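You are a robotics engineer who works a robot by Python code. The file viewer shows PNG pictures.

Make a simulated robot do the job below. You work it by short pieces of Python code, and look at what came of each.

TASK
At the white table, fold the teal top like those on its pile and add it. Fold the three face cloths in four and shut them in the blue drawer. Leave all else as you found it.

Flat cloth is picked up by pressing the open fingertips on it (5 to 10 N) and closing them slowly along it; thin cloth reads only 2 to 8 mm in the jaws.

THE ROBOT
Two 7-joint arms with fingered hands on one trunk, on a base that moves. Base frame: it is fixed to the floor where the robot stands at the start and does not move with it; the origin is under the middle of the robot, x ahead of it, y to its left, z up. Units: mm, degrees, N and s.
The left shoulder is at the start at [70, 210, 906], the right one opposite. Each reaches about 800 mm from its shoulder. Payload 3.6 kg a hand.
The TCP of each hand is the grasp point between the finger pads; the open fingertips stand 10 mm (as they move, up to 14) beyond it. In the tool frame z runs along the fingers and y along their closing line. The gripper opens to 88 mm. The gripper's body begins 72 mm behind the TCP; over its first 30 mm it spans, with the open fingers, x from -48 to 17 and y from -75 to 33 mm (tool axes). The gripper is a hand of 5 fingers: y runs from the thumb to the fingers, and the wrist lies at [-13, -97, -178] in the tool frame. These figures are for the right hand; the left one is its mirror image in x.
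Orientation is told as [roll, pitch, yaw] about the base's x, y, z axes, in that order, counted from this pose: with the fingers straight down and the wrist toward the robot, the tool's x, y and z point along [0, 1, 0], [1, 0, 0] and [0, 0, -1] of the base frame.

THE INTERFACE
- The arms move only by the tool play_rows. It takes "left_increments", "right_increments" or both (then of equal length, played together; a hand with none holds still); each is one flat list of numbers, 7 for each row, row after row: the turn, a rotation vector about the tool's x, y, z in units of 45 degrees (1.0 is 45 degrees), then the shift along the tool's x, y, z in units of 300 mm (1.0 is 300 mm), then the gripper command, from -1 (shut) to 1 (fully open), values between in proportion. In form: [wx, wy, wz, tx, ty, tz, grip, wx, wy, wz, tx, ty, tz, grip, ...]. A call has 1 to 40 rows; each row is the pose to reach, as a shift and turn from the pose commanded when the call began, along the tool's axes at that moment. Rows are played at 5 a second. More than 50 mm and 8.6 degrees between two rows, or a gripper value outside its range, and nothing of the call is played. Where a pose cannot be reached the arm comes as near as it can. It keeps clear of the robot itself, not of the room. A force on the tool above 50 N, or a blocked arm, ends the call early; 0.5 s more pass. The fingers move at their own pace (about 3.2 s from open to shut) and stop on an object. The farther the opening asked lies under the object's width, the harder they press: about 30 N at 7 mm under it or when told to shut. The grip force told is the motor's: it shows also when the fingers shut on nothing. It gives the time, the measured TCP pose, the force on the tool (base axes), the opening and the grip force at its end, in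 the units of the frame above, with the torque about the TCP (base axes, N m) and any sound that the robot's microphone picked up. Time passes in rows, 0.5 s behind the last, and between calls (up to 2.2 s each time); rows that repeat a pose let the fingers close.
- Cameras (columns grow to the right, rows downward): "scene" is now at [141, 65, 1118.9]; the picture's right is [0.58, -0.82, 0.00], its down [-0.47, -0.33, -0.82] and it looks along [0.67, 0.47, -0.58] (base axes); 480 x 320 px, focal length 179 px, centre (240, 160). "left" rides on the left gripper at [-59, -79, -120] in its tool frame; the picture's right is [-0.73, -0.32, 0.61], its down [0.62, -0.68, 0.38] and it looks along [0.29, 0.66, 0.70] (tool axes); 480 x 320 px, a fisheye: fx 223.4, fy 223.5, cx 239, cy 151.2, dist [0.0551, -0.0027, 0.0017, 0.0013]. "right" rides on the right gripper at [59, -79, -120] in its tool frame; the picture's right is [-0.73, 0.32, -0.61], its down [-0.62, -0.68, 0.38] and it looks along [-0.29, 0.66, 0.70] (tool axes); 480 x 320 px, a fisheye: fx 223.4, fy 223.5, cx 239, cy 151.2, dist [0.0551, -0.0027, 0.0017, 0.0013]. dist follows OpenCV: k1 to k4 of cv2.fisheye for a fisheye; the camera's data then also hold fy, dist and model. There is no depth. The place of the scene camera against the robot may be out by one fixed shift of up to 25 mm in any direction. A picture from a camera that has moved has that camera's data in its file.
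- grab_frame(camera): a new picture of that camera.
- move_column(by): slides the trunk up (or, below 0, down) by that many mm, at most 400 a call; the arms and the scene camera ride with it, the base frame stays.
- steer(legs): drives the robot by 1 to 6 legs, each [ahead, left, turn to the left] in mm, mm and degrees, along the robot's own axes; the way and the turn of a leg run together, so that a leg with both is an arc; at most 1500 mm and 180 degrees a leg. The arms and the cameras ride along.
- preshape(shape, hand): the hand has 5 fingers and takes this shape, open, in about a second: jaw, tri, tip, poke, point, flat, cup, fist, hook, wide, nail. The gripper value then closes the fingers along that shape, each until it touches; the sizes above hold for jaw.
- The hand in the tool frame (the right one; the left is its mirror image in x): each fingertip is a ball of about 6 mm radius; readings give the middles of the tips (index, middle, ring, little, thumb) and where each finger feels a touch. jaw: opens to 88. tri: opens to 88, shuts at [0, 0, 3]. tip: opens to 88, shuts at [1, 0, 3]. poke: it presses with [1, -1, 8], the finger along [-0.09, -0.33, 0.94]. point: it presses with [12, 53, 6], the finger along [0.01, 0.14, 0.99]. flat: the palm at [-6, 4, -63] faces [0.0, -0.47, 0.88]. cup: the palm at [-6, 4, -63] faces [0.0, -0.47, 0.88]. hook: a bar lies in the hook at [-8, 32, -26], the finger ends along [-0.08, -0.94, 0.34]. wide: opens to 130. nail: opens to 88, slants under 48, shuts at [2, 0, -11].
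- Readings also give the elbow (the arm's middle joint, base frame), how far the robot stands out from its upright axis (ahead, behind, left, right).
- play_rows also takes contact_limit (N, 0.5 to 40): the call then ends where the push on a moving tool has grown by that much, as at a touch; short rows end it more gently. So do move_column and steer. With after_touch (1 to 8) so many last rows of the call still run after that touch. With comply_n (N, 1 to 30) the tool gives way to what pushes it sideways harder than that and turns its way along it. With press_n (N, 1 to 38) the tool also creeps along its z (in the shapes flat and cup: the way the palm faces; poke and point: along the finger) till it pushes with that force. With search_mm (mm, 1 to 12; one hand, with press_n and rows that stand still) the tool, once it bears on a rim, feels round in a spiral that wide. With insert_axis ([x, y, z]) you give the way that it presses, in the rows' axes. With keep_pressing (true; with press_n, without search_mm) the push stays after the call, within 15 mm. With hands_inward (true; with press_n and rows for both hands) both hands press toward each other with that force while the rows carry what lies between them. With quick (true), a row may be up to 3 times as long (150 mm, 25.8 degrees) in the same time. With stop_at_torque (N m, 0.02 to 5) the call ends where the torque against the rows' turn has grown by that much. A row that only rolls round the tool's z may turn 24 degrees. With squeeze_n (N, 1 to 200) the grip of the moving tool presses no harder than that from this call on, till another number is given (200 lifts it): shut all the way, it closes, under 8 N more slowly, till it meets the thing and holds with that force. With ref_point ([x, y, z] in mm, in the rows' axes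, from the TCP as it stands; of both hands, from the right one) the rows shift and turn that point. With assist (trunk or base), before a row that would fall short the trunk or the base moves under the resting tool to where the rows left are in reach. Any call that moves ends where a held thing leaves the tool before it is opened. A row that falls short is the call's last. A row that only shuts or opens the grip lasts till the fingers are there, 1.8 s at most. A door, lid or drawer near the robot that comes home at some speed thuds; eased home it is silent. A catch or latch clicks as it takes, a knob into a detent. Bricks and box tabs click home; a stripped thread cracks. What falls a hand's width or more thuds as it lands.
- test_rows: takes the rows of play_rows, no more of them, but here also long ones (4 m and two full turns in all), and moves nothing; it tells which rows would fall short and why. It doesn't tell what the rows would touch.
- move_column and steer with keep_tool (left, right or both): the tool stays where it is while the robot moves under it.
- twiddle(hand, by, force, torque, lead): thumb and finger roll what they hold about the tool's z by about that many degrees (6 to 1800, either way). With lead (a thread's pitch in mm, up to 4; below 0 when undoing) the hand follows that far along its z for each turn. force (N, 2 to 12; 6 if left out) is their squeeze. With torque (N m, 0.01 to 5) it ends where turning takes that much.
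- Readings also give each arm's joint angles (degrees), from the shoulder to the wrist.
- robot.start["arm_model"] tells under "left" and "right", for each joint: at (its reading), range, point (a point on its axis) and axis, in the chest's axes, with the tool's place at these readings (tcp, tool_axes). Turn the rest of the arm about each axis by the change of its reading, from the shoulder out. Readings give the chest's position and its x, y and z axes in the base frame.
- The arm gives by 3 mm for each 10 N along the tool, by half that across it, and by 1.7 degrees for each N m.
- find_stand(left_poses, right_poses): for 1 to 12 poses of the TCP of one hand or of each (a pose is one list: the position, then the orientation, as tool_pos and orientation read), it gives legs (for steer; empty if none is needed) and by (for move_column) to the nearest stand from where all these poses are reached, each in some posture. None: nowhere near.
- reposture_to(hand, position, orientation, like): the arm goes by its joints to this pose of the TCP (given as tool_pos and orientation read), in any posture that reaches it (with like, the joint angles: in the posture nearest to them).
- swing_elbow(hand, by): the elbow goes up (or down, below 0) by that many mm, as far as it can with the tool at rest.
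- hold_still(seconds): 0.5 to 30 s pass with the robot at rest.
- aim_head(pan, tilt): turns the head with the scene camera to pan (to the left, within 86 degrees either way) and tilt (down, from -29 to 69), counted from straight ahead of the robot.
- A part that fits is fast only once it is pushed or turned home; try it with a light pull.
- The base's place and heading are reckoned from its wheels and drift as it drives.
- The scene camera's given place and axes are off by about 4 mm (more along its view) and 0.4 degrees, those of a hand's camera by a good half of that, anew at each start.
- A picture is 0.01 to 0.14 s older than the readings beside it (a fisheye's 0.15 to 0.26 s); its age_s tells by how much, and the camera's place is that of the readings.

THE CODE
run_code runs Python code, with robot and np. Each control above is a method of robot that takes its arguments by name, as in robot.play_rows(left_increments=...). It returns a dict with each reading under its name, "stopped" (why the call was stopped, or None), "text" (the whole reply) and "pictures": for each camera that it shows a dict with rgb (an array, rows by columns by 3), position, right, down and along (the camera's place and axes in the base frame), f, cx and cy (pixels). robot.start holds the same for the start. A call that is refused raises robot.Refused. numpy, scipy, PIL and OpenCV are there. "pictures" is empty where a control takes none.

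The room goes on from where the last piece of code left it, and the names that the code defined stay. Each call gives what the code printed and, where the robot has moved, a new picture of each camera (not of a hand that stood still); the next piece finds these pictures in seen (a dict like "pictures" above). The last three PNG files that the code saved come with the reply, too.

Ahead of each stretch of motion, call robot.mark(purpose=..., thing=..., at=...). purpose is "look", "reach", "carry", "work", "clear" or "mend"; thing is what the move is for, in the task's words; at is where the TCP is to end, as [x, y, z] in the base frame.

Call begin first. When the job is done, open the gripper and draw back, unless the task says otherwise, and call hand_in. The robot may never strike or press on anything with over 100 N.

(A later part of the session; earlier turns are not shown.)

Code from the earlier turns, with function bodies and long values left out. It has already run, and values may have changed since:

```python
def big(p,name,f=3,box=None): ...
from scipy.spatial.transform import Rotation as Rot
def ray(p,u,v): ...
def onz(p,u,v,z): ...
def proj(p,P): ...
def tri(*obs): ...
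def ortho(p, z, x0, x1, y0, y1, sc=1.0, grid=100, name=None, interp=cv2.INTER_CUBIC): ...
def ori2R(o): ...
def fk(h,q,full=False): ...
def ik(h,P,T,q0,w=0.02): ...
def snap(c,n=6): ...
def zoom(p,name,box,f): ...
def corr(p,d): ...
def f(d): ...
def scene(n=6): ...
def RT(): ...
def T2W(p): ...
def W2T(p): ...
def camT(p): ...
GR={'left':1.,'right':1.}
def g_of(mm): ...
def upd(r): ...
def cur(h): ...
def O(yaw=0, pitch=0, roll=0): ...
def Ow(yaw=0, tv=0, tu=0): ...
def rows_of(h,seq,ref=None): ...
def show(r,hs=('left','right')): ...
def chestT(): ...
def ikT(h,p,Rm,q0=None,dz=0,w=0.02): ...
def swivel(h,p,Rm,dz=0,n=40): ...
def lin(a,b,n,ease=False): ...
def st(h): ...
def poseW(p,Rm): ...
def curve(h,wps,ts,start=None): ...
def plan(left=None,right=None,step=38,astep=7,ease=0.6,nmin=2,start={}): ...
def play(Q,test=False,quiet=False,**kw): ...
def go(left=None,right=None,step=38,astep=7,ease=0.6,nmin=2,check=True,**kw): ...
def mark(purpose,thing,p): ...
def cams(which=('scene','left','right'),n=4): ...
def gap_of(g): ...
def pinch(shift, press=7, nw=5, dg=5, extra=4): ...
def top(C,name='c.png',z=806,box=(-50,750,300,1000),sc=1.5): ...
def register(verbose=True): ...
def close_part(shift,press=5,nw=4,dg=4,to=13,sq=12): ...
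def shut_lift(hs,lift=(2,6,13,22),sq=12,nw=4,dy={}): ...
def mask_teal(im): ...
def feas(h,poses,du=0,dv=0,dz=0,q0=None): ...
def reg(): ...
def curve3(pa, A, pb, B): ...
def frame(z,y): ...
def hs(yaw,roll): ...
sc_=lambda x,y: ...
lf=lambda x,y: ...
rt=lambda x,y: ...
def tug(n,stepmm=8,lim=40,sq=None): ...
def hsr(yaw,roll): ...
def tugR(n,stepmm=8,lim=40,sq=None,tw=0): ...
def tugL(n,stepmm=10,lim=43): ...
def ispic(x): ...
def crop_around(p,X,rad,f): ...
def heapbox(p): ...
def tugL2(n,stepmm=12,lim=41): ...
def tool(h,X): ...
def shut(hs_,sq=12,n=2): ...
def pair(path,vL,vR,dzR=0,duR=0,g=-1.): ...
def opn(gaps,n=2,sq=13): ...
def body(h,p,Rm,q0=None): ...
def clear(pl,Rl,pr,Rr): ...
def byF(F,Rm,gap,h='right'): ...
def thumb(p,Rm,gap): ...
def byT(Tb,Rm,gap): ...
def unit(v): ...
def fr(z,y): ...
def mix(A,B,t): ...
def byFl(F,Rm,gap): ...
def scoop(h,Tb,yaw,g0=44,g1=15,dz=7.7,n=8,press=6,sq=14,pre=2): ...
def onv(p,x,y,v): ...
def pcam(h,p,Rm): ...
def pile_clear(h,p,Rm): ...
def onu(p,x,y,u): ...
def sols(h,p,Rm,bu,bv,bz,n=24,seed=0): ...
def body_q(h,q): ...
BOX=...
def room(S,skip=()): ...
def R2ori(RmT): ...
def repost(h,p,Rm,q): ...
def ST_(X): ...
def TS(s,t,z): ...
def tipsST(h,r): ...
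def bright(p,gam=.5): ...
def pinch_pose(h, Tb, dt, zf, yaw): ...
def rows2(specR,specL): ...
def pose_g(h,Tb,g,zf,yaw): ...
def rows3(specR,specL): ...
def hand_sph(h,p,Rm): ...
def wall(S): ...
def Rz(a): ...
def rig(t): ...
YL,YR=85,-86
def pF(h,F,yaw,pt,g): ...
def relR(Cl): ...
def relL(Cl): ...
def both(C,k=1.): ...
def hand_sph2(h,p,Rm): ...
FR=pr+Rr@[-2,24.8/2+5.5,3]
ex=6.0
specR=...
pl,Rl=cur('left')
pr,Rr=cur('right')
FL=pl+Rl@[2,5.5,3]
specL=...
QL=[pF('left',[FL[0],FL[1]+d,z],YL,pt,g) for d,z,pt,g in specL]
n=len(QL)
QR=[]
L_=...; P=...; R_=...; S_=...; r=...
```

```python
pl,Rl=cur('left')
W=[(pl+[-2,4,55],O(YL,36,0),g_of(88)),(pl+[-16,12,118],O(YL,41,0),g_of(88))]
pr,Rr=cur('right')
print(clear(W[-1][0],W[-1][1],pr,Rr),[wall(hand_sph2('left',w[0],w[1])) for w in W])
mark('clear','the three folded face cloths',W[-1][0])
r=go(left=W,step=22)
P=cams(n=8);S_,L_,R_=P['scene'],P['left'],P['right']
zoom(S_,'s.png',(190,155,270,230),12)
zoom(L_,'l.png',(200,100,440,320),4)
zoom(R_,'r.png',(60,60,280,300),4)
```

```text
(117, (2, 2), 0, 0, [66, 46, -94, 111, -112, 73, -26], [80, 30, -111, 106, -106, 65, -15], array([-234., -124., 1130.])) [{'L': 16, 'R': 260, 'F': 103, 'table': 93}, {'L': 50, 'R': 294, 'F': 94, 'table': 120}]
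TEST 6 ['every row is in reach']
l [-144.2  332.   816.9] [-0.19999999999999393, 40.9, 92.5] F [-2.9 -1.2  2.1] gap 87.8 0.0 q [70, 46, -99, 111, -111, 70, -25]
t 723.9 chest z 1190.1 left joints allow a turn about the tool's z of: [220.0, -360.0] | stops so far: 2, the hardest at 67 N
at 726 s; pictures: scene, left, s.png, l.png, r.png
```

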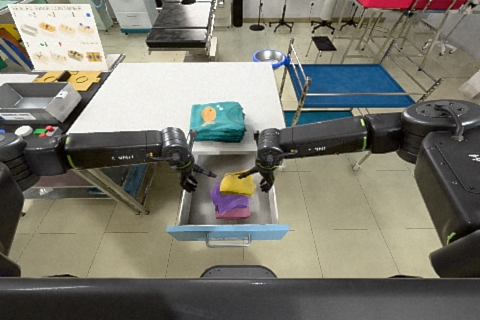

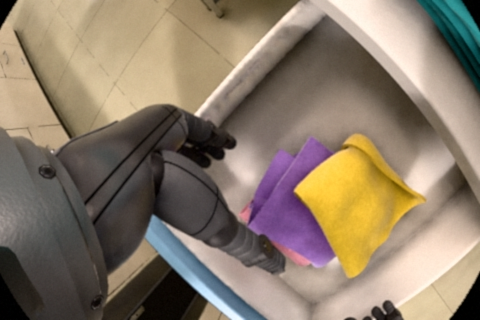

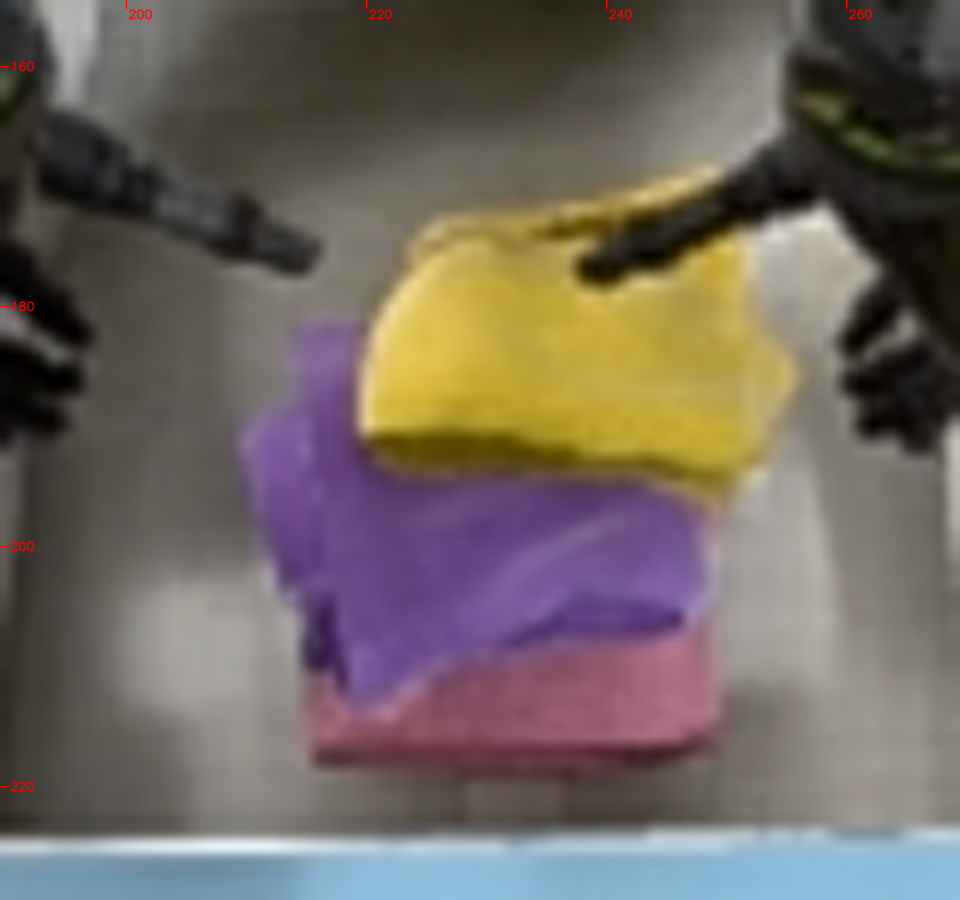

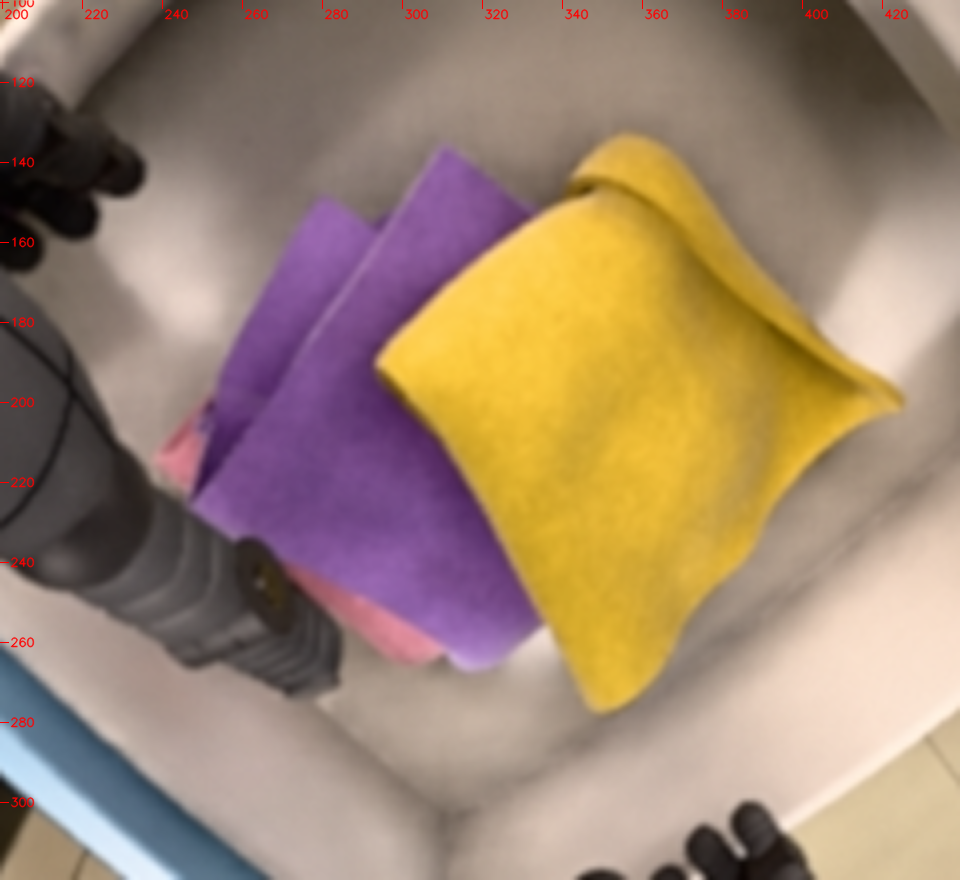

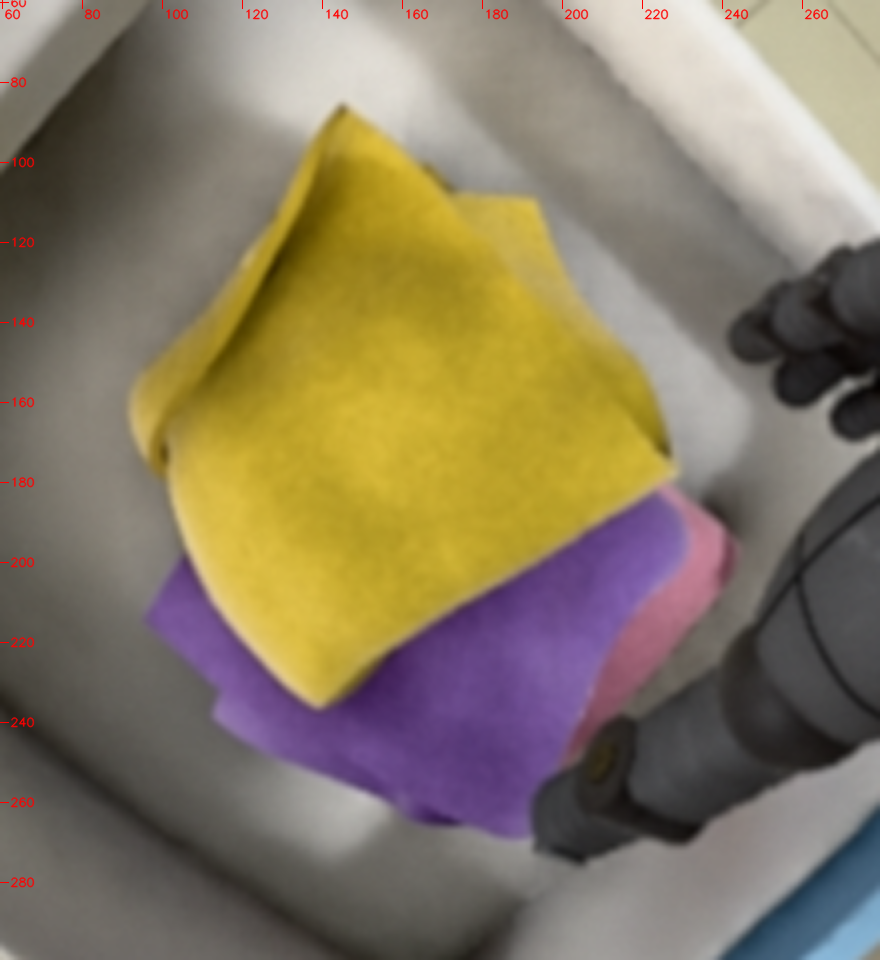

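```python
pts={'Y far right':((425.5,200),(145,85.5)),'Y near left':((293.5,190),(139,236.5)),'Y near right':((349.5,277.5),(229,177)),'Y cuff left':((341.5,146),(100,177.5)),
     'P top far left':((311,136),(95.5,214)),'P low far left':((280.5,149),(113,238.5))}
for k,(a,b) in pts.items(): print(k,tri((L_,*a),(R_,*b)))
print('P near left',tri((L_,247.5,225),(S_,219.5,213.5)))
print('pink',[onz(S_,*x,662) for x in [(215.5,218),(249,216.5)]])
print('Y low corner',tri((R_,193.5,109),(S_,256,186)))
# the pile, as it stands now
im=zoom(S_,'s.png',(175,85,265,160),10)
zoom(L_,'l.png',(280,0,480,200),4)
```

```text
Y far right (array([-33.9, 156.8, 707.2]), [0.0, 0.0])
Y near left (array([-141.5,  287.6,  717.4]), [0.9, 0.9])
Y near right (array([-161.6,  164.8,  741.6]), [0.1, 0.1])
Y cuff left (array([-65.2, 277.9, 680.4]), [3.6, 3.6])
P top far left (array([-86.8, 315.1, 691.6]), [0.7, 0.7])
P low far left (array([-124. ,  329.3,  688.7]), [0.8, 0.8])
P near left (array([-224.4,  286. ,  698.2]), [1.2, 1.2])
pink [array([-229.2,  303.5,  662. ]), array([-226. ,  172.7,  662. ])]
Y low corner (array([-90.5, 134.2, 654.5]), [0.6, 0.6])
at 726 s; pictures: s.png, l.png
```

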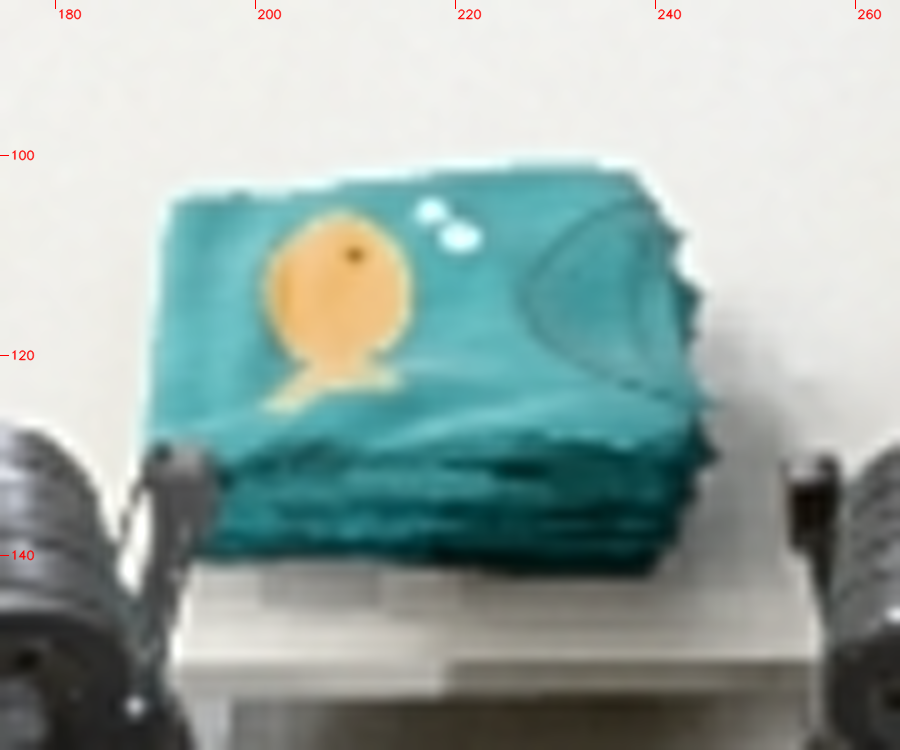

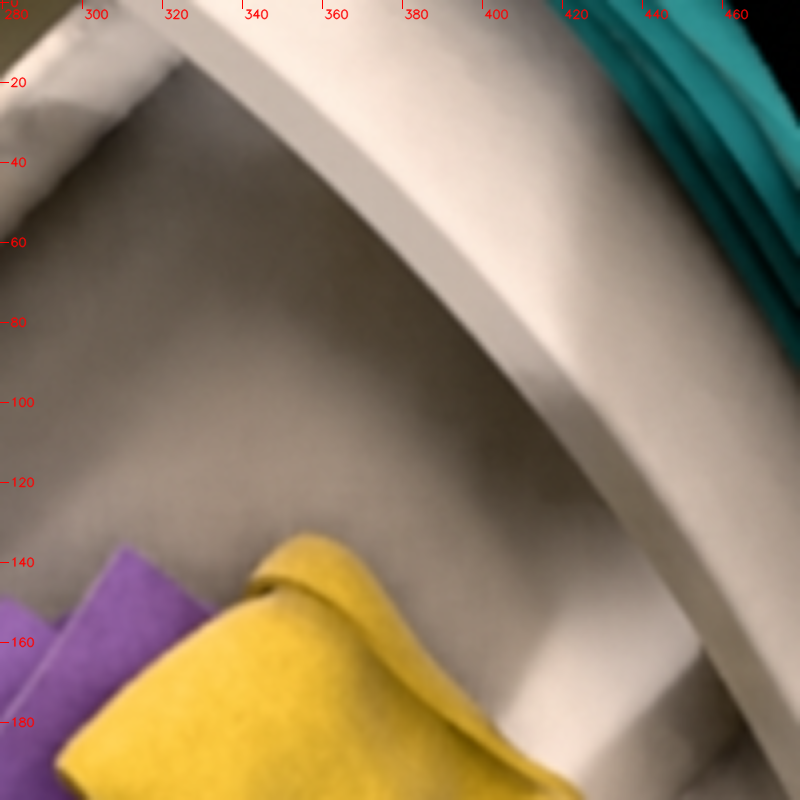

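```python
def Ry(a): return Rot.from_euler('y',a,degrees=True).as_matrix()
print('bar',onz(S_,210,245,725),onz(S_,245,244,725),'panel bottom',onu(S_,179,240,-302),onu(S_,280,239,-302))
TIPS=np.array([[5,46,2],[-9,47,3],[-23,47,0],[-36,45,-16],[0,-47,1.]])
pr,Rr=cur('right');c,A=chestT()
def allS(p,Rm): return hand_sph2('right',p,Rm)+[(p+Rm@np.array(x),rad) for x,rad in [((0,-47,1),8),((0,-45,-30),12),((0,-45,-60),20)]]
def dbox(S,lo,hi): return min(np.linalg.norm(x-np.clip(x,lo,hi))-r_ for x,r_ in S)
res=[]
for yaw in (-80,-60,-40,-20,0,20,40):
  for side in (20,35,50):      # wrist leaning out to the right
    for lean in (20,35,50):    # fingers pointing forward
      Rm=Ry(-lean)@Rot.from_euler('x',side,degrees=True).as_matrix()@O(yaw,0,0)
      T_=TIPS@Rm.T;k=np.argmax(T_[:4,0])
      for vz in ((150,690),):
        def pose(u): return np.array([u-6.5,vz[0],vz[1]])-T_[k]
        Se=allS(pose(28),Rm);Ss=allS(pose(-335),Rm)
        dt=dbox(Se,(-3,-5,775),(700,2200,802));dp=dbox(Se,(28,52,620),(47,446,772));db=dbox(Se,(0,175,718),(28,315,732));dpile=dbox(Se,*BOX['pile'])
        dc=min(np.linalg.norm((x-c)[:2])-r_ for x,r_ in Ss)
        if dt<15 or dp<2 or db<10: continue
        f=feas('right',[(pose(-335)+[0,0,110],Rm),(pose(-335),Rm),(pose(-150),Rm),(pose(35),Rm)])
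        if max(x[0] for x in f)>2: continue
        res.append((round(np.degrees(Rot.from_matrix(Rr.T@Rm).magnitude())),yaw,side,lean,int(k),round(dt),round(dp),round(db),round(dpile),round(dc),[x[3] for x in f],f[-1][2]))
for x in sorted(res): print(x)
```

```text
bar [-336.1  308.3  725. ] [-335.5  194.   725. ] panel bottom [-302.   438.3  640.3] [-302.    54.1  618.3]
at 726 s; pictures: none, as the robot has not moved
```

```python
res=[]
for yaw in (-80,-50,-20,10,40):
  for side in (20,40):
    for lean in (35,50,65):
      Rm=Ry(-lean)@Rot.from_euler('x',side,degrees=True).as_matrix()@O(yaw,0,0)
      T_=TIPS@Rm.T;k=np.argmax(T_[:4,0])
      vz=(130,680)
      def pose(u): return np.array([u-6.5,vz[0],vz[1]])-T_[k]
      Se=allS(pose(28),Rm);Ss=allS(pose(-335),Rm)
      dt=dbox(Se,(-3,-5,775),(700,2200,802));dp=dbox(Se,(28,52,620),(47,446,772));db=dbox(Se,(-10,188,718),(28,315,732));dpile=dbox(Se,*BOX['pile'])
      dc=min(np.linalg.norm((x-c)[:2])-r_ for x,r_ in Ss)
      f=feas('right',[(pose(-335)+[0,0,120],Rm),(pose(-335),Rm),(pose(-150),Rm),(pose(35),Rm)])
      print(round(np.degrees(Rot.from_matrix(Rr.T@Rm).magnitude())),(yaw,side,lean),int(k),'tab',round(dt),'pan',round(dp),'bar',round(db),'pile',round(dpile),'col',round(dc),f)
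```

```text
45 (-80, 20, 35) 0 tab 26 pan 6 bar 8 pile 58 col 25 [(27, 16, 136, 2), (37, 23, 112, 2), (6, 3, 95, 2), (0, 0, 58, 5)]
59 (-80, 20, 50) 0 tab 50 pan 10 bar 20 pile 95 col -4 [(46, 28, 135, 2), (59, 33, 107, 2), (26, 13, 90, 2), (0, 0, 54, 3)]
73 (-80, 20, 65) 0 tab 66 pan 13 bar 33 pile 120 col -17 [(66, 40, 134, 2), (88, 47, 111, 2), (50, 22, 79, 2), (6, 7, 37, 2)]
42 (-80, 40, 35) 0 tab 24 pan 3 bar 12 pile 72 col 75 [(44, 20, 141, 2), (35, 21, 119, 2), (11, 8, 105, 2), (1, 1, 71, 2)]
56 (-80, 40, 50) 0 tab 49 pan 6 bar 24 pile 111 col 61 [(60, 33, 141, 2), (56, 33, 114, 2), (25, 17, 99, 2), (12, 11, 67, 2)]
71 (-80, 40, 65) 0 tab 66 pan 8 bar 37 pile 123 col 58 [(82, 45, 139, 2), (76, 45, 109, 2), (43, 28, 92, 2), (22, 20, 59, 2)]
66 (-50, 20, 35) 0 tab 39 pan 4 bar 47 pile 98 col 22 [(62, 37, 137, 2), (57, 33, 108, 2), (24, 14, 93, 2), (4, 4, 61, 2)]
78 (-50, 20, 50) 0 tab 55 pan 9 bar 60 pile 110 col 18 [(81, 48, 133, 2), (77, 44, 101, 2), (46, 25, 83, 2), (13, 13, 46, 2)]
92 (-50, 20, 65) 0 tab 66 pan 12 bar 65 pile 117 col 18 [(100, 59, 130, 2), (100, 55, 91, 2), (73, 32, 14, 2), (21, 23, 30, 2)]
66 (-50, 40, 35) 0 tab 40 pan 1 bar 52 pile 112 col 91 [(63, 34, 141, 2), (58, 36, 115, 2), (32, 23, 101, 2), (18, 16, 68, 2)]
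80 (-50, 40, 50) 0 tab 58 pan 5 bar 65 pile 117 col 75 [(83, 46, 138, 2), (77, 48, 109, 2), (47, 33, 93, 2), (28, 26, 60, 2)]
94 (-50, 40, 65) 1 tab 57 pan 10 bar 61 pile 107 col 59 [(104, 56, 137, 2), (96, 59, 106, 2), (65, 43, 87, 2), (35, 35, 53, 2)]
91 (-20, 20, 35) 1 tab 37 pan 3 bar 46 pile 88 col 48 [(74, 42, 138, 2), (69, 43, 109, 2), (39, 27, 93, 2), (21, 20, 60, 2)]
103 (-20, 20, 50) 1 tab 50 pan 10 bar 47 pile 97 col 38 [(94, 53, 134, 2), (87, 54, 102, 2), (57, 38, 84, 2), (29, 30, 48, 2)]
115 (-20, 20, 65) 1 tab 59 pan 14 bar 48 pile 105 col 37 [(113, 65, 131, 2), (106, 66, 94, 2), (78, 48, 68, 2), (36, 40, 36, 2)]
94 (-20, 40, 35) 1 tab 40 pan 3 bar 55 pile 98 col 84 [(84, 44, 141, 2), (78, 49, 114, 2), (53, 38, 100, 2), (35, 33, 65, 2)]
106 (-20, 40, 50) 2 tab 44 pan 4 bar 42 pile 92 col 66 [(104, 53, 140, 2), (94, 59, 110, 2), (66, 47, 94, 2), (44, 41, 60, 2)]
119 (-20, 40, 65) 2 tab 54 pan 6 bar 43 pile 99 col 64 [(125, 63, 138, 2), (110, 70, 106, 2), (80, 58, 86, 2), (51, 51, 50, 2)]
119 (10, 20, 35) 2 tab 45 pan 2 bar 31 pile 88 col 66 [(84, 45, 138, 2), (77, 50, 110, 2), (54, 39, 95, 2), (37, 34, 58, 2)]
129 (10, 20, 50) 2 tab 54 pan 7 bar 33 pile 100 col 65 [(103, 55, 135, 2), (92, 61, 104, 2), (65, 49, 87, 2), (45, 44, 47, 2)]
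139 (10, 20, 65) 2 tab 64 pan 11 bar 36 pile 109 col 71 [(121, 65, 133, 2), (107, 71, 99, 2), (77, 59, 78, 2), (53, 53, 4, 2)]
122 (10, 40, 35) 2 tab 45 pan -3 bar 40 pile 94 col 110 [(105, 51, 141, 2), (94, 59, 115, 2), (74, 52, 100, 2), (0, 0, 25, 23)]
134 (10, 40, 50) 2 tab 56 pan 1 bar 42 pile 103 col 110 [(134, 57, 141, 2), (108, 69, 111, 2), (84, 61, 94, 2), (21, 5, 11, 9)]
146 (10, 40, 65) 2 tab 68 pan 4 bar 45 pile 111 col 114 [(146, 66, 140, 2), (121, 78, 107, 2), (93, 70, 88, 2), (46, 12, 11, 9)]
147 (40, 20, 35) 2 tab 38 pan -1 bar 38 pile 100 col 136 [(91, 46, 141, 2), (85, 54, 114, 2), (11, 9, 76, 2), (0, 0, 36, 2)]
156 (40, 20, 50) 2 tab 49 pan 5 bar 42 pile 107 col 138 [(107, 54, 138, 2), (97, 63, 110, 2), (76, 57, 93, 2), (13, 4, 4, 2)]
165 (40, 20, 65) 2 tab 58 pan 11 bar 47 pile 111 col 144 [(125, 62, 136, 2), (109, 72, 106, 2), (86, 65, 87, 2), (38, 15, 4, 2)]
151 (40, 40, 35) 3 tab 58 pan -2 bar 34 pile 109 col 153 [(122, 53, 141, 2), (106, 66, 114, 2), (0, 0, 54, 2), (26, 7, 11, 7)]
162 (40, 40, 50) 3 tab 65 pan 1 bar 40 pile 111 col 158 [(130, 61, 139, 2), (116, 73, 111, 2), (5, 3, 18, 2), (45, 11, 11, 3)]
172 (40, 40, 65) 2 tab 62 pan 5 bar 54 pile 115 col 184 [(142, 68, 140, 2), (129, 81, 112, 2), (17, 15, 22, 2), (60, 16, 9, 2)]
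at 726 s; pictures: none, as the robot has not moved
```

```python
def ori(yaw,side,lean): return Ry(-lean)@Rot.from_euler('x',side,degrees=True).as_matrix()@O(yaw,0,0)
def poseI(u,v,z,Rm):
    T_=TIPS@Rm.T;k=np.argmax(T_[:4,0]);return np.array([u-6.5,v,z])-T_[k]
def evalp(u,v,z,Rm,uf):
    p=poseI(u,v,z,Rm);S=allS(p,Rm)
    return dict(tab=round(dbox(S,(-3,-5,775),(700,2200,802))),pan=round(dbox(S,(uf,52,620),(uf+19,446,772))),bar=round(dbox(S,(uf-40,188,718),(uf,315,732))),pile=round(dbox(S,*BOX['pile'])),col=round(min(np.linalg.norm((x-c)[:2])-r_ for x,r_ in S)))
for v,z in ((125,715),):
  for yaw in (-90,-80,-70):
    for side in (25,40):
      for lean in (8,15,22):
        Rm=ori(yaw,side,lean)
        f=feas('right',[(poseI(-325,v,795,Rm),Rm),(poseI(-325,v,z,Rm),Rm),(poseI(-200,v,z,Rm),Rm)])
        print((yaw,side,lean),evalp(-302,v,z,Rm,-302),f)
  print()
  for yaw in (-90,-80):
    for side in (25,35):
      for lean in (30,38,46):
        Rm=ori(yaw,side,lean)
        print((yaw,side,lean),evalp(28,v,z-15,Rm,28),feas('right',[(poseI(-60,v,z-15,Rm),Rm),(poseI(40,v,z-15,Rm),Rm)]))
```

```text
(-90, 25, 8) {'tab': 263, 'pan': -1, 'bar': 14, 'pile': 292, 'col': 168} [(0, 0, 137, 2), (0, 0, 124, 6), (0, 0, 109, 9)]
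(-90, 25, 15) {'tab': 284, 'pan': 1, 'bar': 13, 'pile': 313, 'col': 142} [(0, 0, 138, 2), (0, 0, 125, 2), (0, 0, 111, 4)]
(-90, 25, 22) {'tab': 304, 'pan': 3, 'bar': 10, 'pile': 334, 'col': 118} [(0, 0, 138, 2), (10, 6, 124, 2), (0, 0, 113, 2)]
(-90, 40, 8) {'tab': 267, 'pan': -2, 'bar': 34, 'pile': 296, 'col': 187} [(12, 2, 141, 2), (0, 0, 131, 8), (0, 0, 115, 20)]
(-90, 40, 15) {'tab': 289, 'pan': 0, 'bar': 32, 'pile': 318, 'col': 164} [(19, 2, 141, 2), (0, 0, 132, 2), (0, 0, 118, 4)]
(-90, 40, 22) {'tab': 304, 'pan': 1, 'bar': 29, 'pile': 340, 'col': 142} [(21, 4, 141, 2), (8, 4, 131, 2), (0, 0, 120, 3)]
(-80, 25, 8) {'tab': 285, 'pan': -2, 'bar': 11, 'pile': 315, 'col': 146} [(0, 0, 139, 2), (0, 0, 126, 2), (0, 0, 112, 4)]
(-80, 25, 15) {'tab': 302, 'pan': 0, 'bar': 7, 'pile': 335, 'col': 121} [(0, 0, 139, 2), (9, 5, 125, 2), (0, 0, 114, 2)]
(-80, 25, 22) {'tab': 304, 'pan': 2, 'bar': 4, 'pile': 354, 'col': 99} [(8, 4, 138, 2), (20, 11, 124, 2), (0, 0, 114, 2)]
(-80, 40, 8) {'tab': 290, 'pan': -3, 'bar': 31, 'pile': 318, 'col': 169} [(20, 2, 141, 2), (0, 0, 132, 2), (0, 0, 118, 7)]
(-80, 40, 15) {'tab': 301, 'pan': -1, 'bar': 27, 'pile': 340, 'col': 147} [(23, 4, 141, 2), (7, 4, 131, 2), (0, 0, 120, 3)]
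(-80, 40, 22) {'tab': 303, 'pan': 0, 'bar': 23, 'pile': 354, 'col': 127} [(26, 9, 141, 2), (17, 10, 130, 2), (2, 2, 120, 2)]
(-70, 25, 8) {'tab': 299, 'pan': -3, 'bar': 9, 'pile': 338, 'col': 127} [(0, 0, 140, 2), (8, 5, 126, 2), (0, 0, 115, 2)]
(-70, 25, 15) {'tab': 301, 'pan': -1, 'bar': 7, 'pile': 351, 'col': 104} [(9, 3, 139, 2), (18, 10, 125, 2), (0, 0, 115, 2)]
(-70, 25, 22) {'tab': 303, 'pan': 1, 'bar': 7, 'pile': 353, 'col': 84} [(18, 9, 139, 2), (27, 16, 124, 2), (5, 3, 115, 2)]
(-70, 40, 8) {'tab': 299, 'pan': -4, 'bar': 27, 'pile': 341, 'col': 154} [(26, 3, 141, 2), (6, 4, 132, 2), (0, 0, 120, 3)]
(-70, 40, 15) {'tab': 300, 'pan': -2, 'bar': 24, 'pile': 352, 'col': 135} [(29, 8, 141, 2), (16, 9, 130, 2), (3, 2, 121, 2)]
(-70, 40, 22) {'tab': 302, 'pan': 0, 'bar': 22, 'pile': 353, 'col': 118} [(33, 14, 141, 2), (25, 15, 129, 2), (9, 6, 120, 2)]

(-90, 25, 30) {'tab': 7, 'pan': 5, 'bar': -8, 'pile': 27, 'col': 416} [(0, 0, 89, 9), (0, 0, 64, 22)]
(-90, 25, 38) {'tab': 18, 'pan': 7, 'bar': -8, 'pile': 51, 'col': 392} [(0, 0, 90, 4), (0, 0, 66, 12)]
(-90, 25, 46) {'tab': 26, 'pan': 9, 'bar': -8, 'pile': 73, 'col': 371} [(0, 0, 89, 2), (0, 0, 67, 8)]
(-90, 35, 30) {'tab': 8, 'pan': 4, 'bar': 4, 'pile': 34, 'col': 419} [(0, 0, 94, 8), (0, 0, 70, 21)]
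(-90, 35, 38) {'tab': 19, 'pan': 5, 'bar': 0, 'pile': 58, 'col': 395} [(0, 0, 95, 2), (0, 0, 73, 11)]
(-90, 35, 46) {'tab': 27, 'pan': 7, 'bar': 1, 'pile': 79, 'col': 373} [(5, 4, 94, 2), (0, 0, 73, 2)]
(-80, 25, 30) {'tab': 13, 'pan': 4, 'bar': -4, 'pile': 49, 'col': 397} [(0, 0, 90, 7), (0, 0, 67, 16)]
(-80, 25, 38) {'tab': 20, 'pan': 6, 'bar': -1, 'pile': 70, 'col': 375} [(0, 0, 90, 2), (0, 0, 68, 9)]
(-80, 25, 46) {'tab': 28, 'pan': 8, 'bar': 3, 'pile': 90, 'col': 356} [(1, 1, 87, 2), (0, 0, 66, 3)]
(-80, 35, 30) {'tab': 12, 'pan': 3, 'bar': 4, 'pile': 54, 'col': 401} [(0, 0, 95, 2), (0, 0, 73, 14)]
(-80, 35, 38) {'tab': 22, 'pan': 5, 'bar': 8, 'pile': 77, 'col': 378} [(4, 3, 94, 2), (0, 0, 74, 2)]
(-80, 35, 46) {'tab': 29, 'pan': 6, 'bar': 11, 'pile': 94, 'col': 359} [(10, 8, 92, 2), (5, 4, 72, 2)]
at 726 s; pictures: none, as the robot has not moved
```

```python
pl,Rl=cur('left');pr,Rr=cur('right');g=GR['right']
def WP(u,v,z,o): Rm=ori(*o);return (poseI(u,v,z,Rm),Rm,g)
WR=[WP(-215,122,797,(-89,32,2)),WP(-300,112,797,(-92,27,6)),WP(-332,110,765,(-92,29,8)),WP(-324,110,712,(-92,33,10))]
pe=np.array([-215,430,885.])
WL=[(pl+(pe-pl)*t+[0,0,14*np.sin(np.pi*t)],O(YL,41+5*t,0),GR['left']) for t in (.35,.65,.85,1)]
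Q=plan(WL,WR,step=26)
def tipsS(p,Rm): return [(p+Rm@t,6.5) for t in TIPS]
for a,b in zip(Q['left'],Q['right']):
    S=allS(b[0],b[1])+tipsS(b[0],b[1])
    print(b[0],'pan',round(dbox(S,(-302,52,620),(-274,446,772))),'rim',wall(S)['R'],'bar',round(dbox(S,(-342,188,718),(-302,315,732))),feas('right',[b[:2]]),feas('left',[a[:2]]))
ok=play(Q,test=True)
```

```text
[-160.9  168.8  814.7] pan 76 rim 51 bar 137 [(0, 0, 109, 14)] [(0, 0, 112, 10)]
[-180.1  166.   818.3] pan 60 rim 54 bar 125 [(0, 0, 113, 11)] [(0, 0, 115, 10)]
[-204.2  162.7  821.6] pan 44 rim 56 bar 112 [(0, 0, 119, 8)] [(0, 0, 118, 9)]
[-232.   159.5  822.8] pan 26 rim 55 bar 100 [(0, 0, 124, 3)] [(0, 0, 120, 9)]
[-263.4  156.4  822.3] pan 17 rim 53 bar 92 [(0, 0, 130, 2)] [(0, 0, 123, 9)]
[-294.8  153.7  820.7] pan 17 rim 52 bar 91 [(0, 0, 134, 2)] [(0, 0, 125, 10)]
[-322.2  151.4  815.9] pan 19 rim 54 bar 90 [(0, 0, 137, 2)] [(0, 0, 127, 10)]
[-344.1  149.7  793.7] pan 29 rim 53 bar 76 [(0, 0, 137, 2)] [(0, 0, 129, 11)]
[-344.9  148.6  772.4] pan 28 rim 44 bar 56 [(0, 0, 135, 2)] [(0, 0, 130, 11)]
[-342.5  147.9  752.6] pan 26 rim 38 bar 37 [(0, 0, 132, 2)] [(0, 0, 130, 11)]
[-338.5  147.6  737.8] pan 21 rim 34 bar 22 [(0, 0, 129, 2)] [(0, 0, 131, 12)]
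TEST 11 ['every row is in reach']
at 728 s; pictures: scene
```

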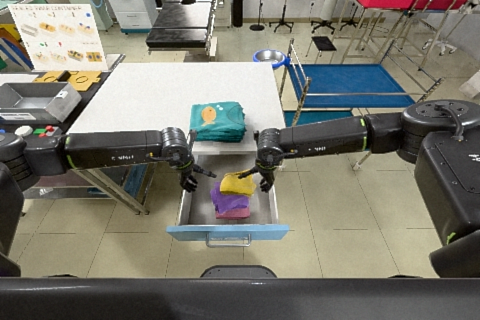

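```python
mark('reach','the blue drawer',WR[-1][0])
r=play(Q)
p,Rm=cur('right');print(np.array(r['right_fingertips'])@Rm.T+p)
P=cams(n=6);S_,L_,R_=P['scene'],P['left'],P['right']
zoom(S_,'s.png',(160,140,340,280),5)
zoom(R_,'r.png',(0,0,480,320),2)
```

```text
l [-214.7  431.2  885.4] [0.2999999999999877, 45.70000000000001, 93.19999999999997] F [-4.2 -2.7  2.7] gap 87.8 0.0 q [74, 75, -96, 131, -103, 70, -36]
r [-338.8  147.7  738.5] [10.699999999999996, 33.1, -78.2] F [ 0.9 -0.  -1.4] gap 81.2 0.1 q [75, 16, -142, 130, -147, 72, 48]
t 730.9 chest z 1190.2 left joints allow a turn about the tool's z of: [170.0, -360.0] | right joints allow a turn about the tool's z of: [290.0, -10.0] | stops so far: 2, the hardest at 67 N
[[-330.4  107.2  709. ]
 [-344.   108.1  706.9]
 [-359.6  106.9  708.1]
 [-373.5   99.5  720.1]
 [-341.4  190.3  765.5]]
at 732 s; pictures: scene, right, left, s.png, r.png
```

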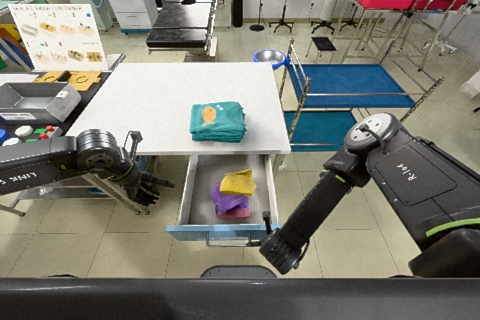

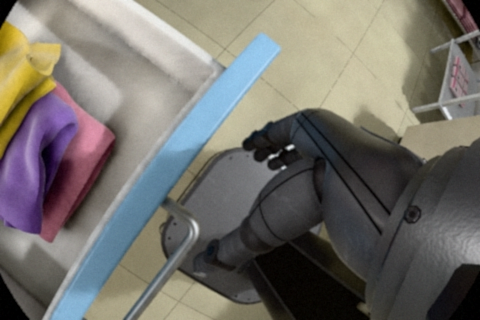

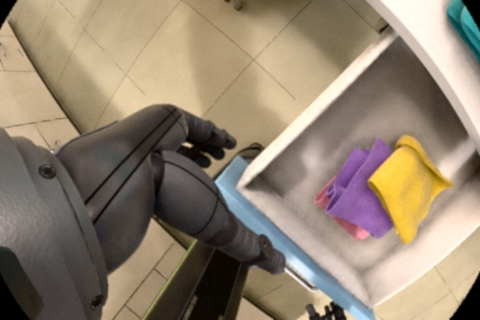

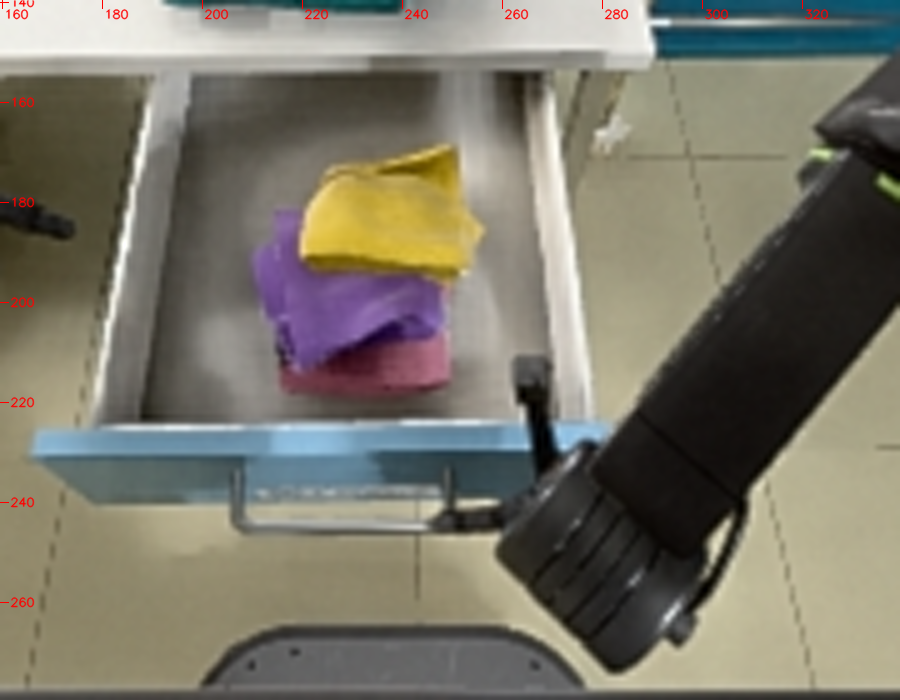

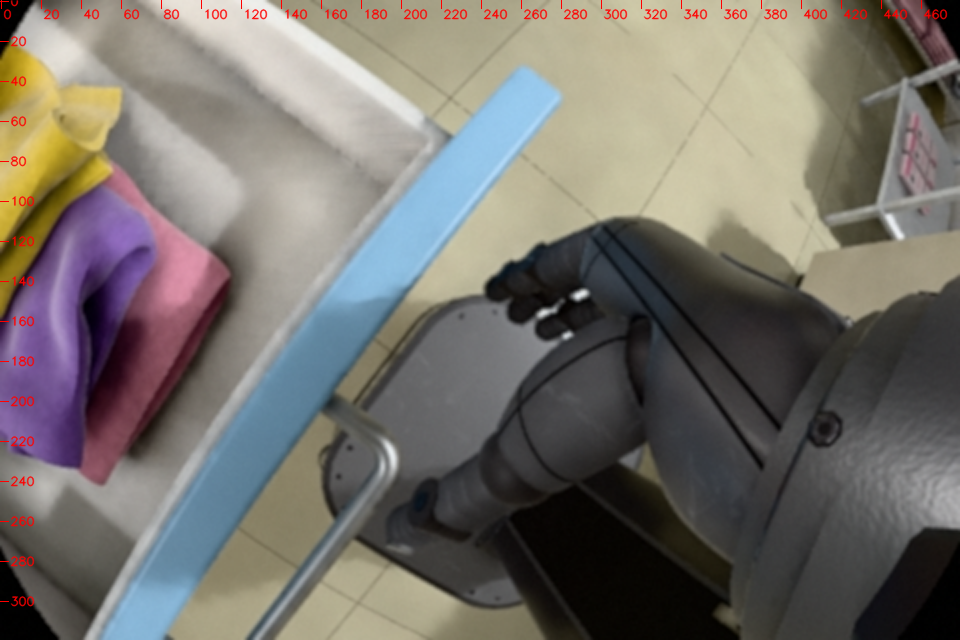

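```python
print('panel top front edge',[onz(R_,*x,772) for x in [(281,48),(215,132),(160,203)]])
steps=[6,7,7,7,9,12,16,20,22,22,22,22,22,22,22,20,18,15,12,9,6]
us=-324+np.cumsum(steps);print(us[-1])
def push(u):
    t=np.clip((u+300)/300,0,1)
    return WP(u,110,712-10*t,(-92+5*t,33+2*t,10+26*t**1.25))
Qp={'right':[push(u) for u in us]}
for u in (-300,-200,-100,-50,-5,30,40):
    t=np.clip((u+300)/300,0,1);print(u,evalp(u,110,712-10*t,push(u)[1],u),feas('right',[push(u)[:2]]))
ok=play({'right':Qp['right']+[push(15),push(40)]},test=True)
if ok:
    mark('work','the blue drawer',Qp['right'][-1][0])
    r=play(Qp)
    p,Rm=cur('right');print(np.array(r['right_fingertips'])@Rm.T+p)
    P=cams(n=6);S_,L_,R_=P['scene'],P['left'],P['right']
    zoom(S_,'s.png',(160,90,320,220),6)
```

```text
panel top front edge [array([-302.8,   58. ,  772. ]), array([-302.9,  125.6,  772. ]), array([-301.7,  173.1,  772. ])]
-6
-300 {'tab': 265, 'pan': -1, 'bar': 22, 'pile': 294, 'col': 181} [(0, 0, 127, 5)]
-200 {'tab': 193, 'pan': 1, 'bar': 18, 'pile': 219, 'col': 248} [(0, 0, 116, 5)]
-100 {'tab': 113, 'pan': 3, 'bar': 10, 'pile': 152, 'col': 309} [(0, 0, 103, 4)]
-50 {'tab': 71, 'pan': 4, 'bar': 6, 'pile': 120, 'col': 340} [(0, 0, 94, 4)]
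-5 {'tab': 38, 'pan': 5, 'bar': 3, 'pile': 91, 'col': 368} [(0, 0, 85, 3)]
30 {'tab': 15, 'pan': 5, 'bar': 2, 'pile': 60, 'col': 400} [(0, 0, 77, 3)]
40 {'tab': 5, 'pan': 5, 'bar': 2, 'pile': 50, 'col': 410} [(0, 0, 74, 3)]
TEST 23 ['every row is in reach']
r [-35.1 148.3 720.2] [41.5, 26.299999999999994, -58.00000000000001] F [-3.2  0.9 -0.4] gap 80.3 0.0 q [71, 20, -126, 86, -158, 53, 18]
t 739.3 chest z 1191.0 right_touch: [[8.5, 46.4, 9.3], -, -, -, -] | right joints allow a turn about the tool's z of: [310.0, -10.0] | stops so far: 2, the hardest at 67 N
[[-13.8 116.  701.7]
 [-22.1 109.  690.4]
 [-36.2 106.7 684.3]
 [-53.6  98.  688.7]
 [-53.1 190.  742.3]]
at 741 s; pictures: scene, right, s.png
```

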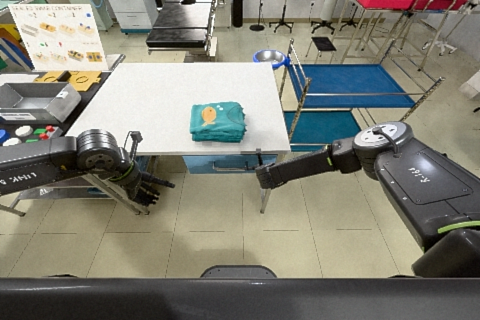

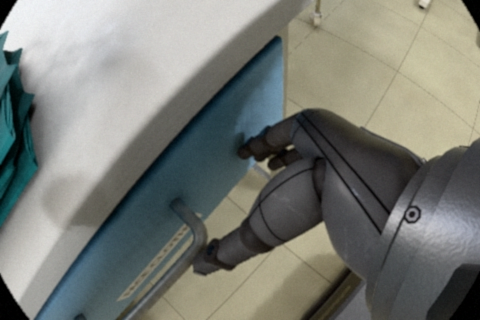

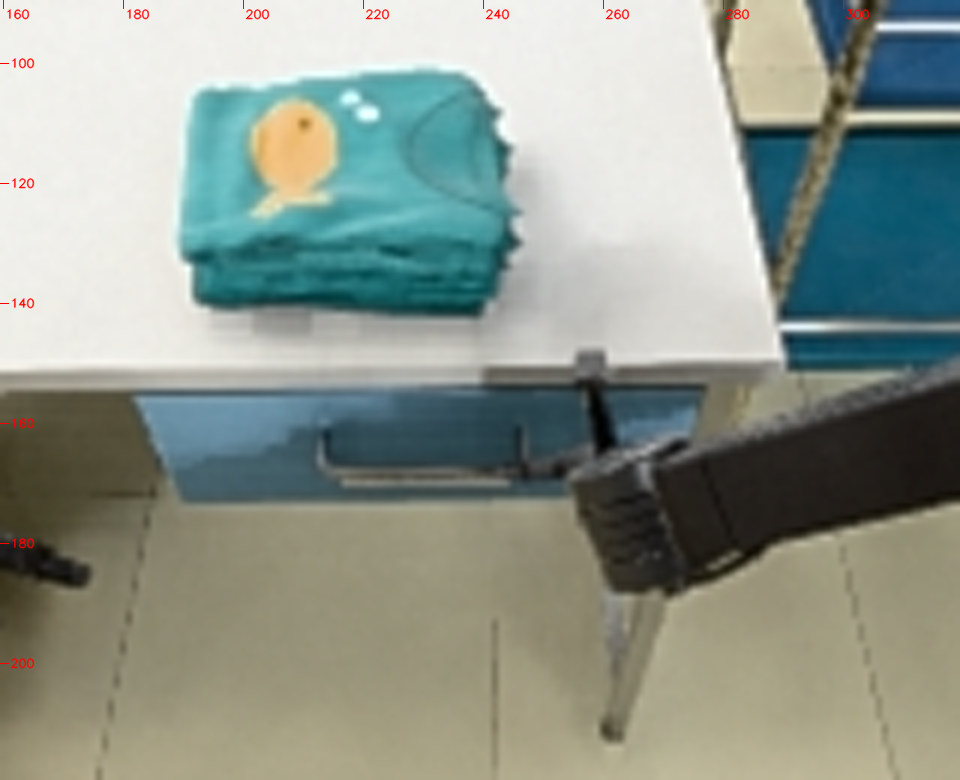

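```python
print('bar end',tri((R_,201,236),(S_,246.5,167.5)),'foot',tri((R_,177,204),(S_,246,161)))
pr,Rr=cur('right')
for u,v,z,o in ((30,105,698,(-87,35,42)),(48,102,694,(-88,33,47)),(52,102,690,(-88,30,48))):
    w=WP(u,v,z,o);S=allS(w[0],w[1])
    d=[round(np.linalg.norm(x-np.clip(x,(-3,-5,775),(700,2200,802)))-r_) for x,r_ in S]
    print(w[0],d,evalp(u,v,z,w[1],u),feas('right',[w[:2]]))
```

```text
bar end (array([-40.2, 178.8, 730.3]), [1.9, 1.9]) foot (array([-11.1, 177.3, 731.7]), [1.7, 1.7])
[ -0.6 141.3 713.7] [56, 83, 42, 70, 25, 63, 24, 59, 26, 51, 47, 79, 106, 54, 39, 30, 30] {'tab': 24, 'pan': 6, 'bar': 5, 'pile': 78, 'col': 385} [(0, 0, 77, 2)]
[ 17.5 139.3 707.3] [60, 88, 47, 73, 30, 63, 18, 55, 16, 43, 36, 69, 94, 41, 44, 27, 19] {'tab': 16, 'pan': 7, 'bar': 5, 'pile': 70, 'col': 391} [(1, 1, 70, 2)]
[ 22.8 140.7 701.6] [64, 92, 51, 76, 34, 66, 20, 57, 16, 44, 33, 66, 89, 34, 52, 32, 19] {'tab': 16, 'pan': 8, 'bar': 2, 'pile': 64, 'col': 391} [(0, 0, 66, 2)]
at 741 s; pictures: none, as the robot has not moved
```

```python
W=[WP(28,105,698,(-87,35,41)),WP(54,102,692,(-88,31,47))]
mark('work','the blue drawer',W[-1][0])
r=go(right=W,step=4.5,ease=0,contact_limit=7)
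p,Rm=cur('right');print(np.array(r['right_fingertips'])@Rm.T+p)
print([l for l in r['text'].split('\n') if 'sound' in l or 'touch' in l or 'heard' in l])
P=cams(n=6);S_,L_,R_=P['scene'],P['left'],P['right']
zoom(S_,'s.png',(160,90,320,220),6)
zoom(R_,'r.png',(0,0,480,320),2)
```

```text
TEST 14 ['every row is in reach']
STOPPED: stopped in row 12 (right hand): the force on the tool changed by as much as was asked; the commanded pose now lies on the row's line, as far along as the tool got
r [  4.5 141.1 710.7] [49.50000000000001, 21.30000000000001, -56.4] F [-5.   2.6 -0.9] gap 87.8 0.0 q [73, 11, -138, 76, -164, 51, 34]
t 744.0 chest z 1190.1 right_touch: [[4.9, 55.9, 5.1], -, -, -, -] | right joints allow a turn about the tool's z of: [150.0, 0.0] | heard: click | stops so far: 2, the hardest at 67 N | stopped in row 12 (right hand): the force on the tool changed by as much as was asked; the commanded pose now lies on the row's line, as far along as the tool got
[[ 27.1 100.9 692.5]
 [ 20.7 100.7 684.1]
 [  7.5  98.6 676. ]
 [-10.5  90.5 677.9]
 [-15.4 183.8 728.8]]
['right_touch: [[4.9, 55.9, 5.1], -, -, -, -]', 'heard: click']
at 744 s; pictures: scene, right, s.png, r.png
```

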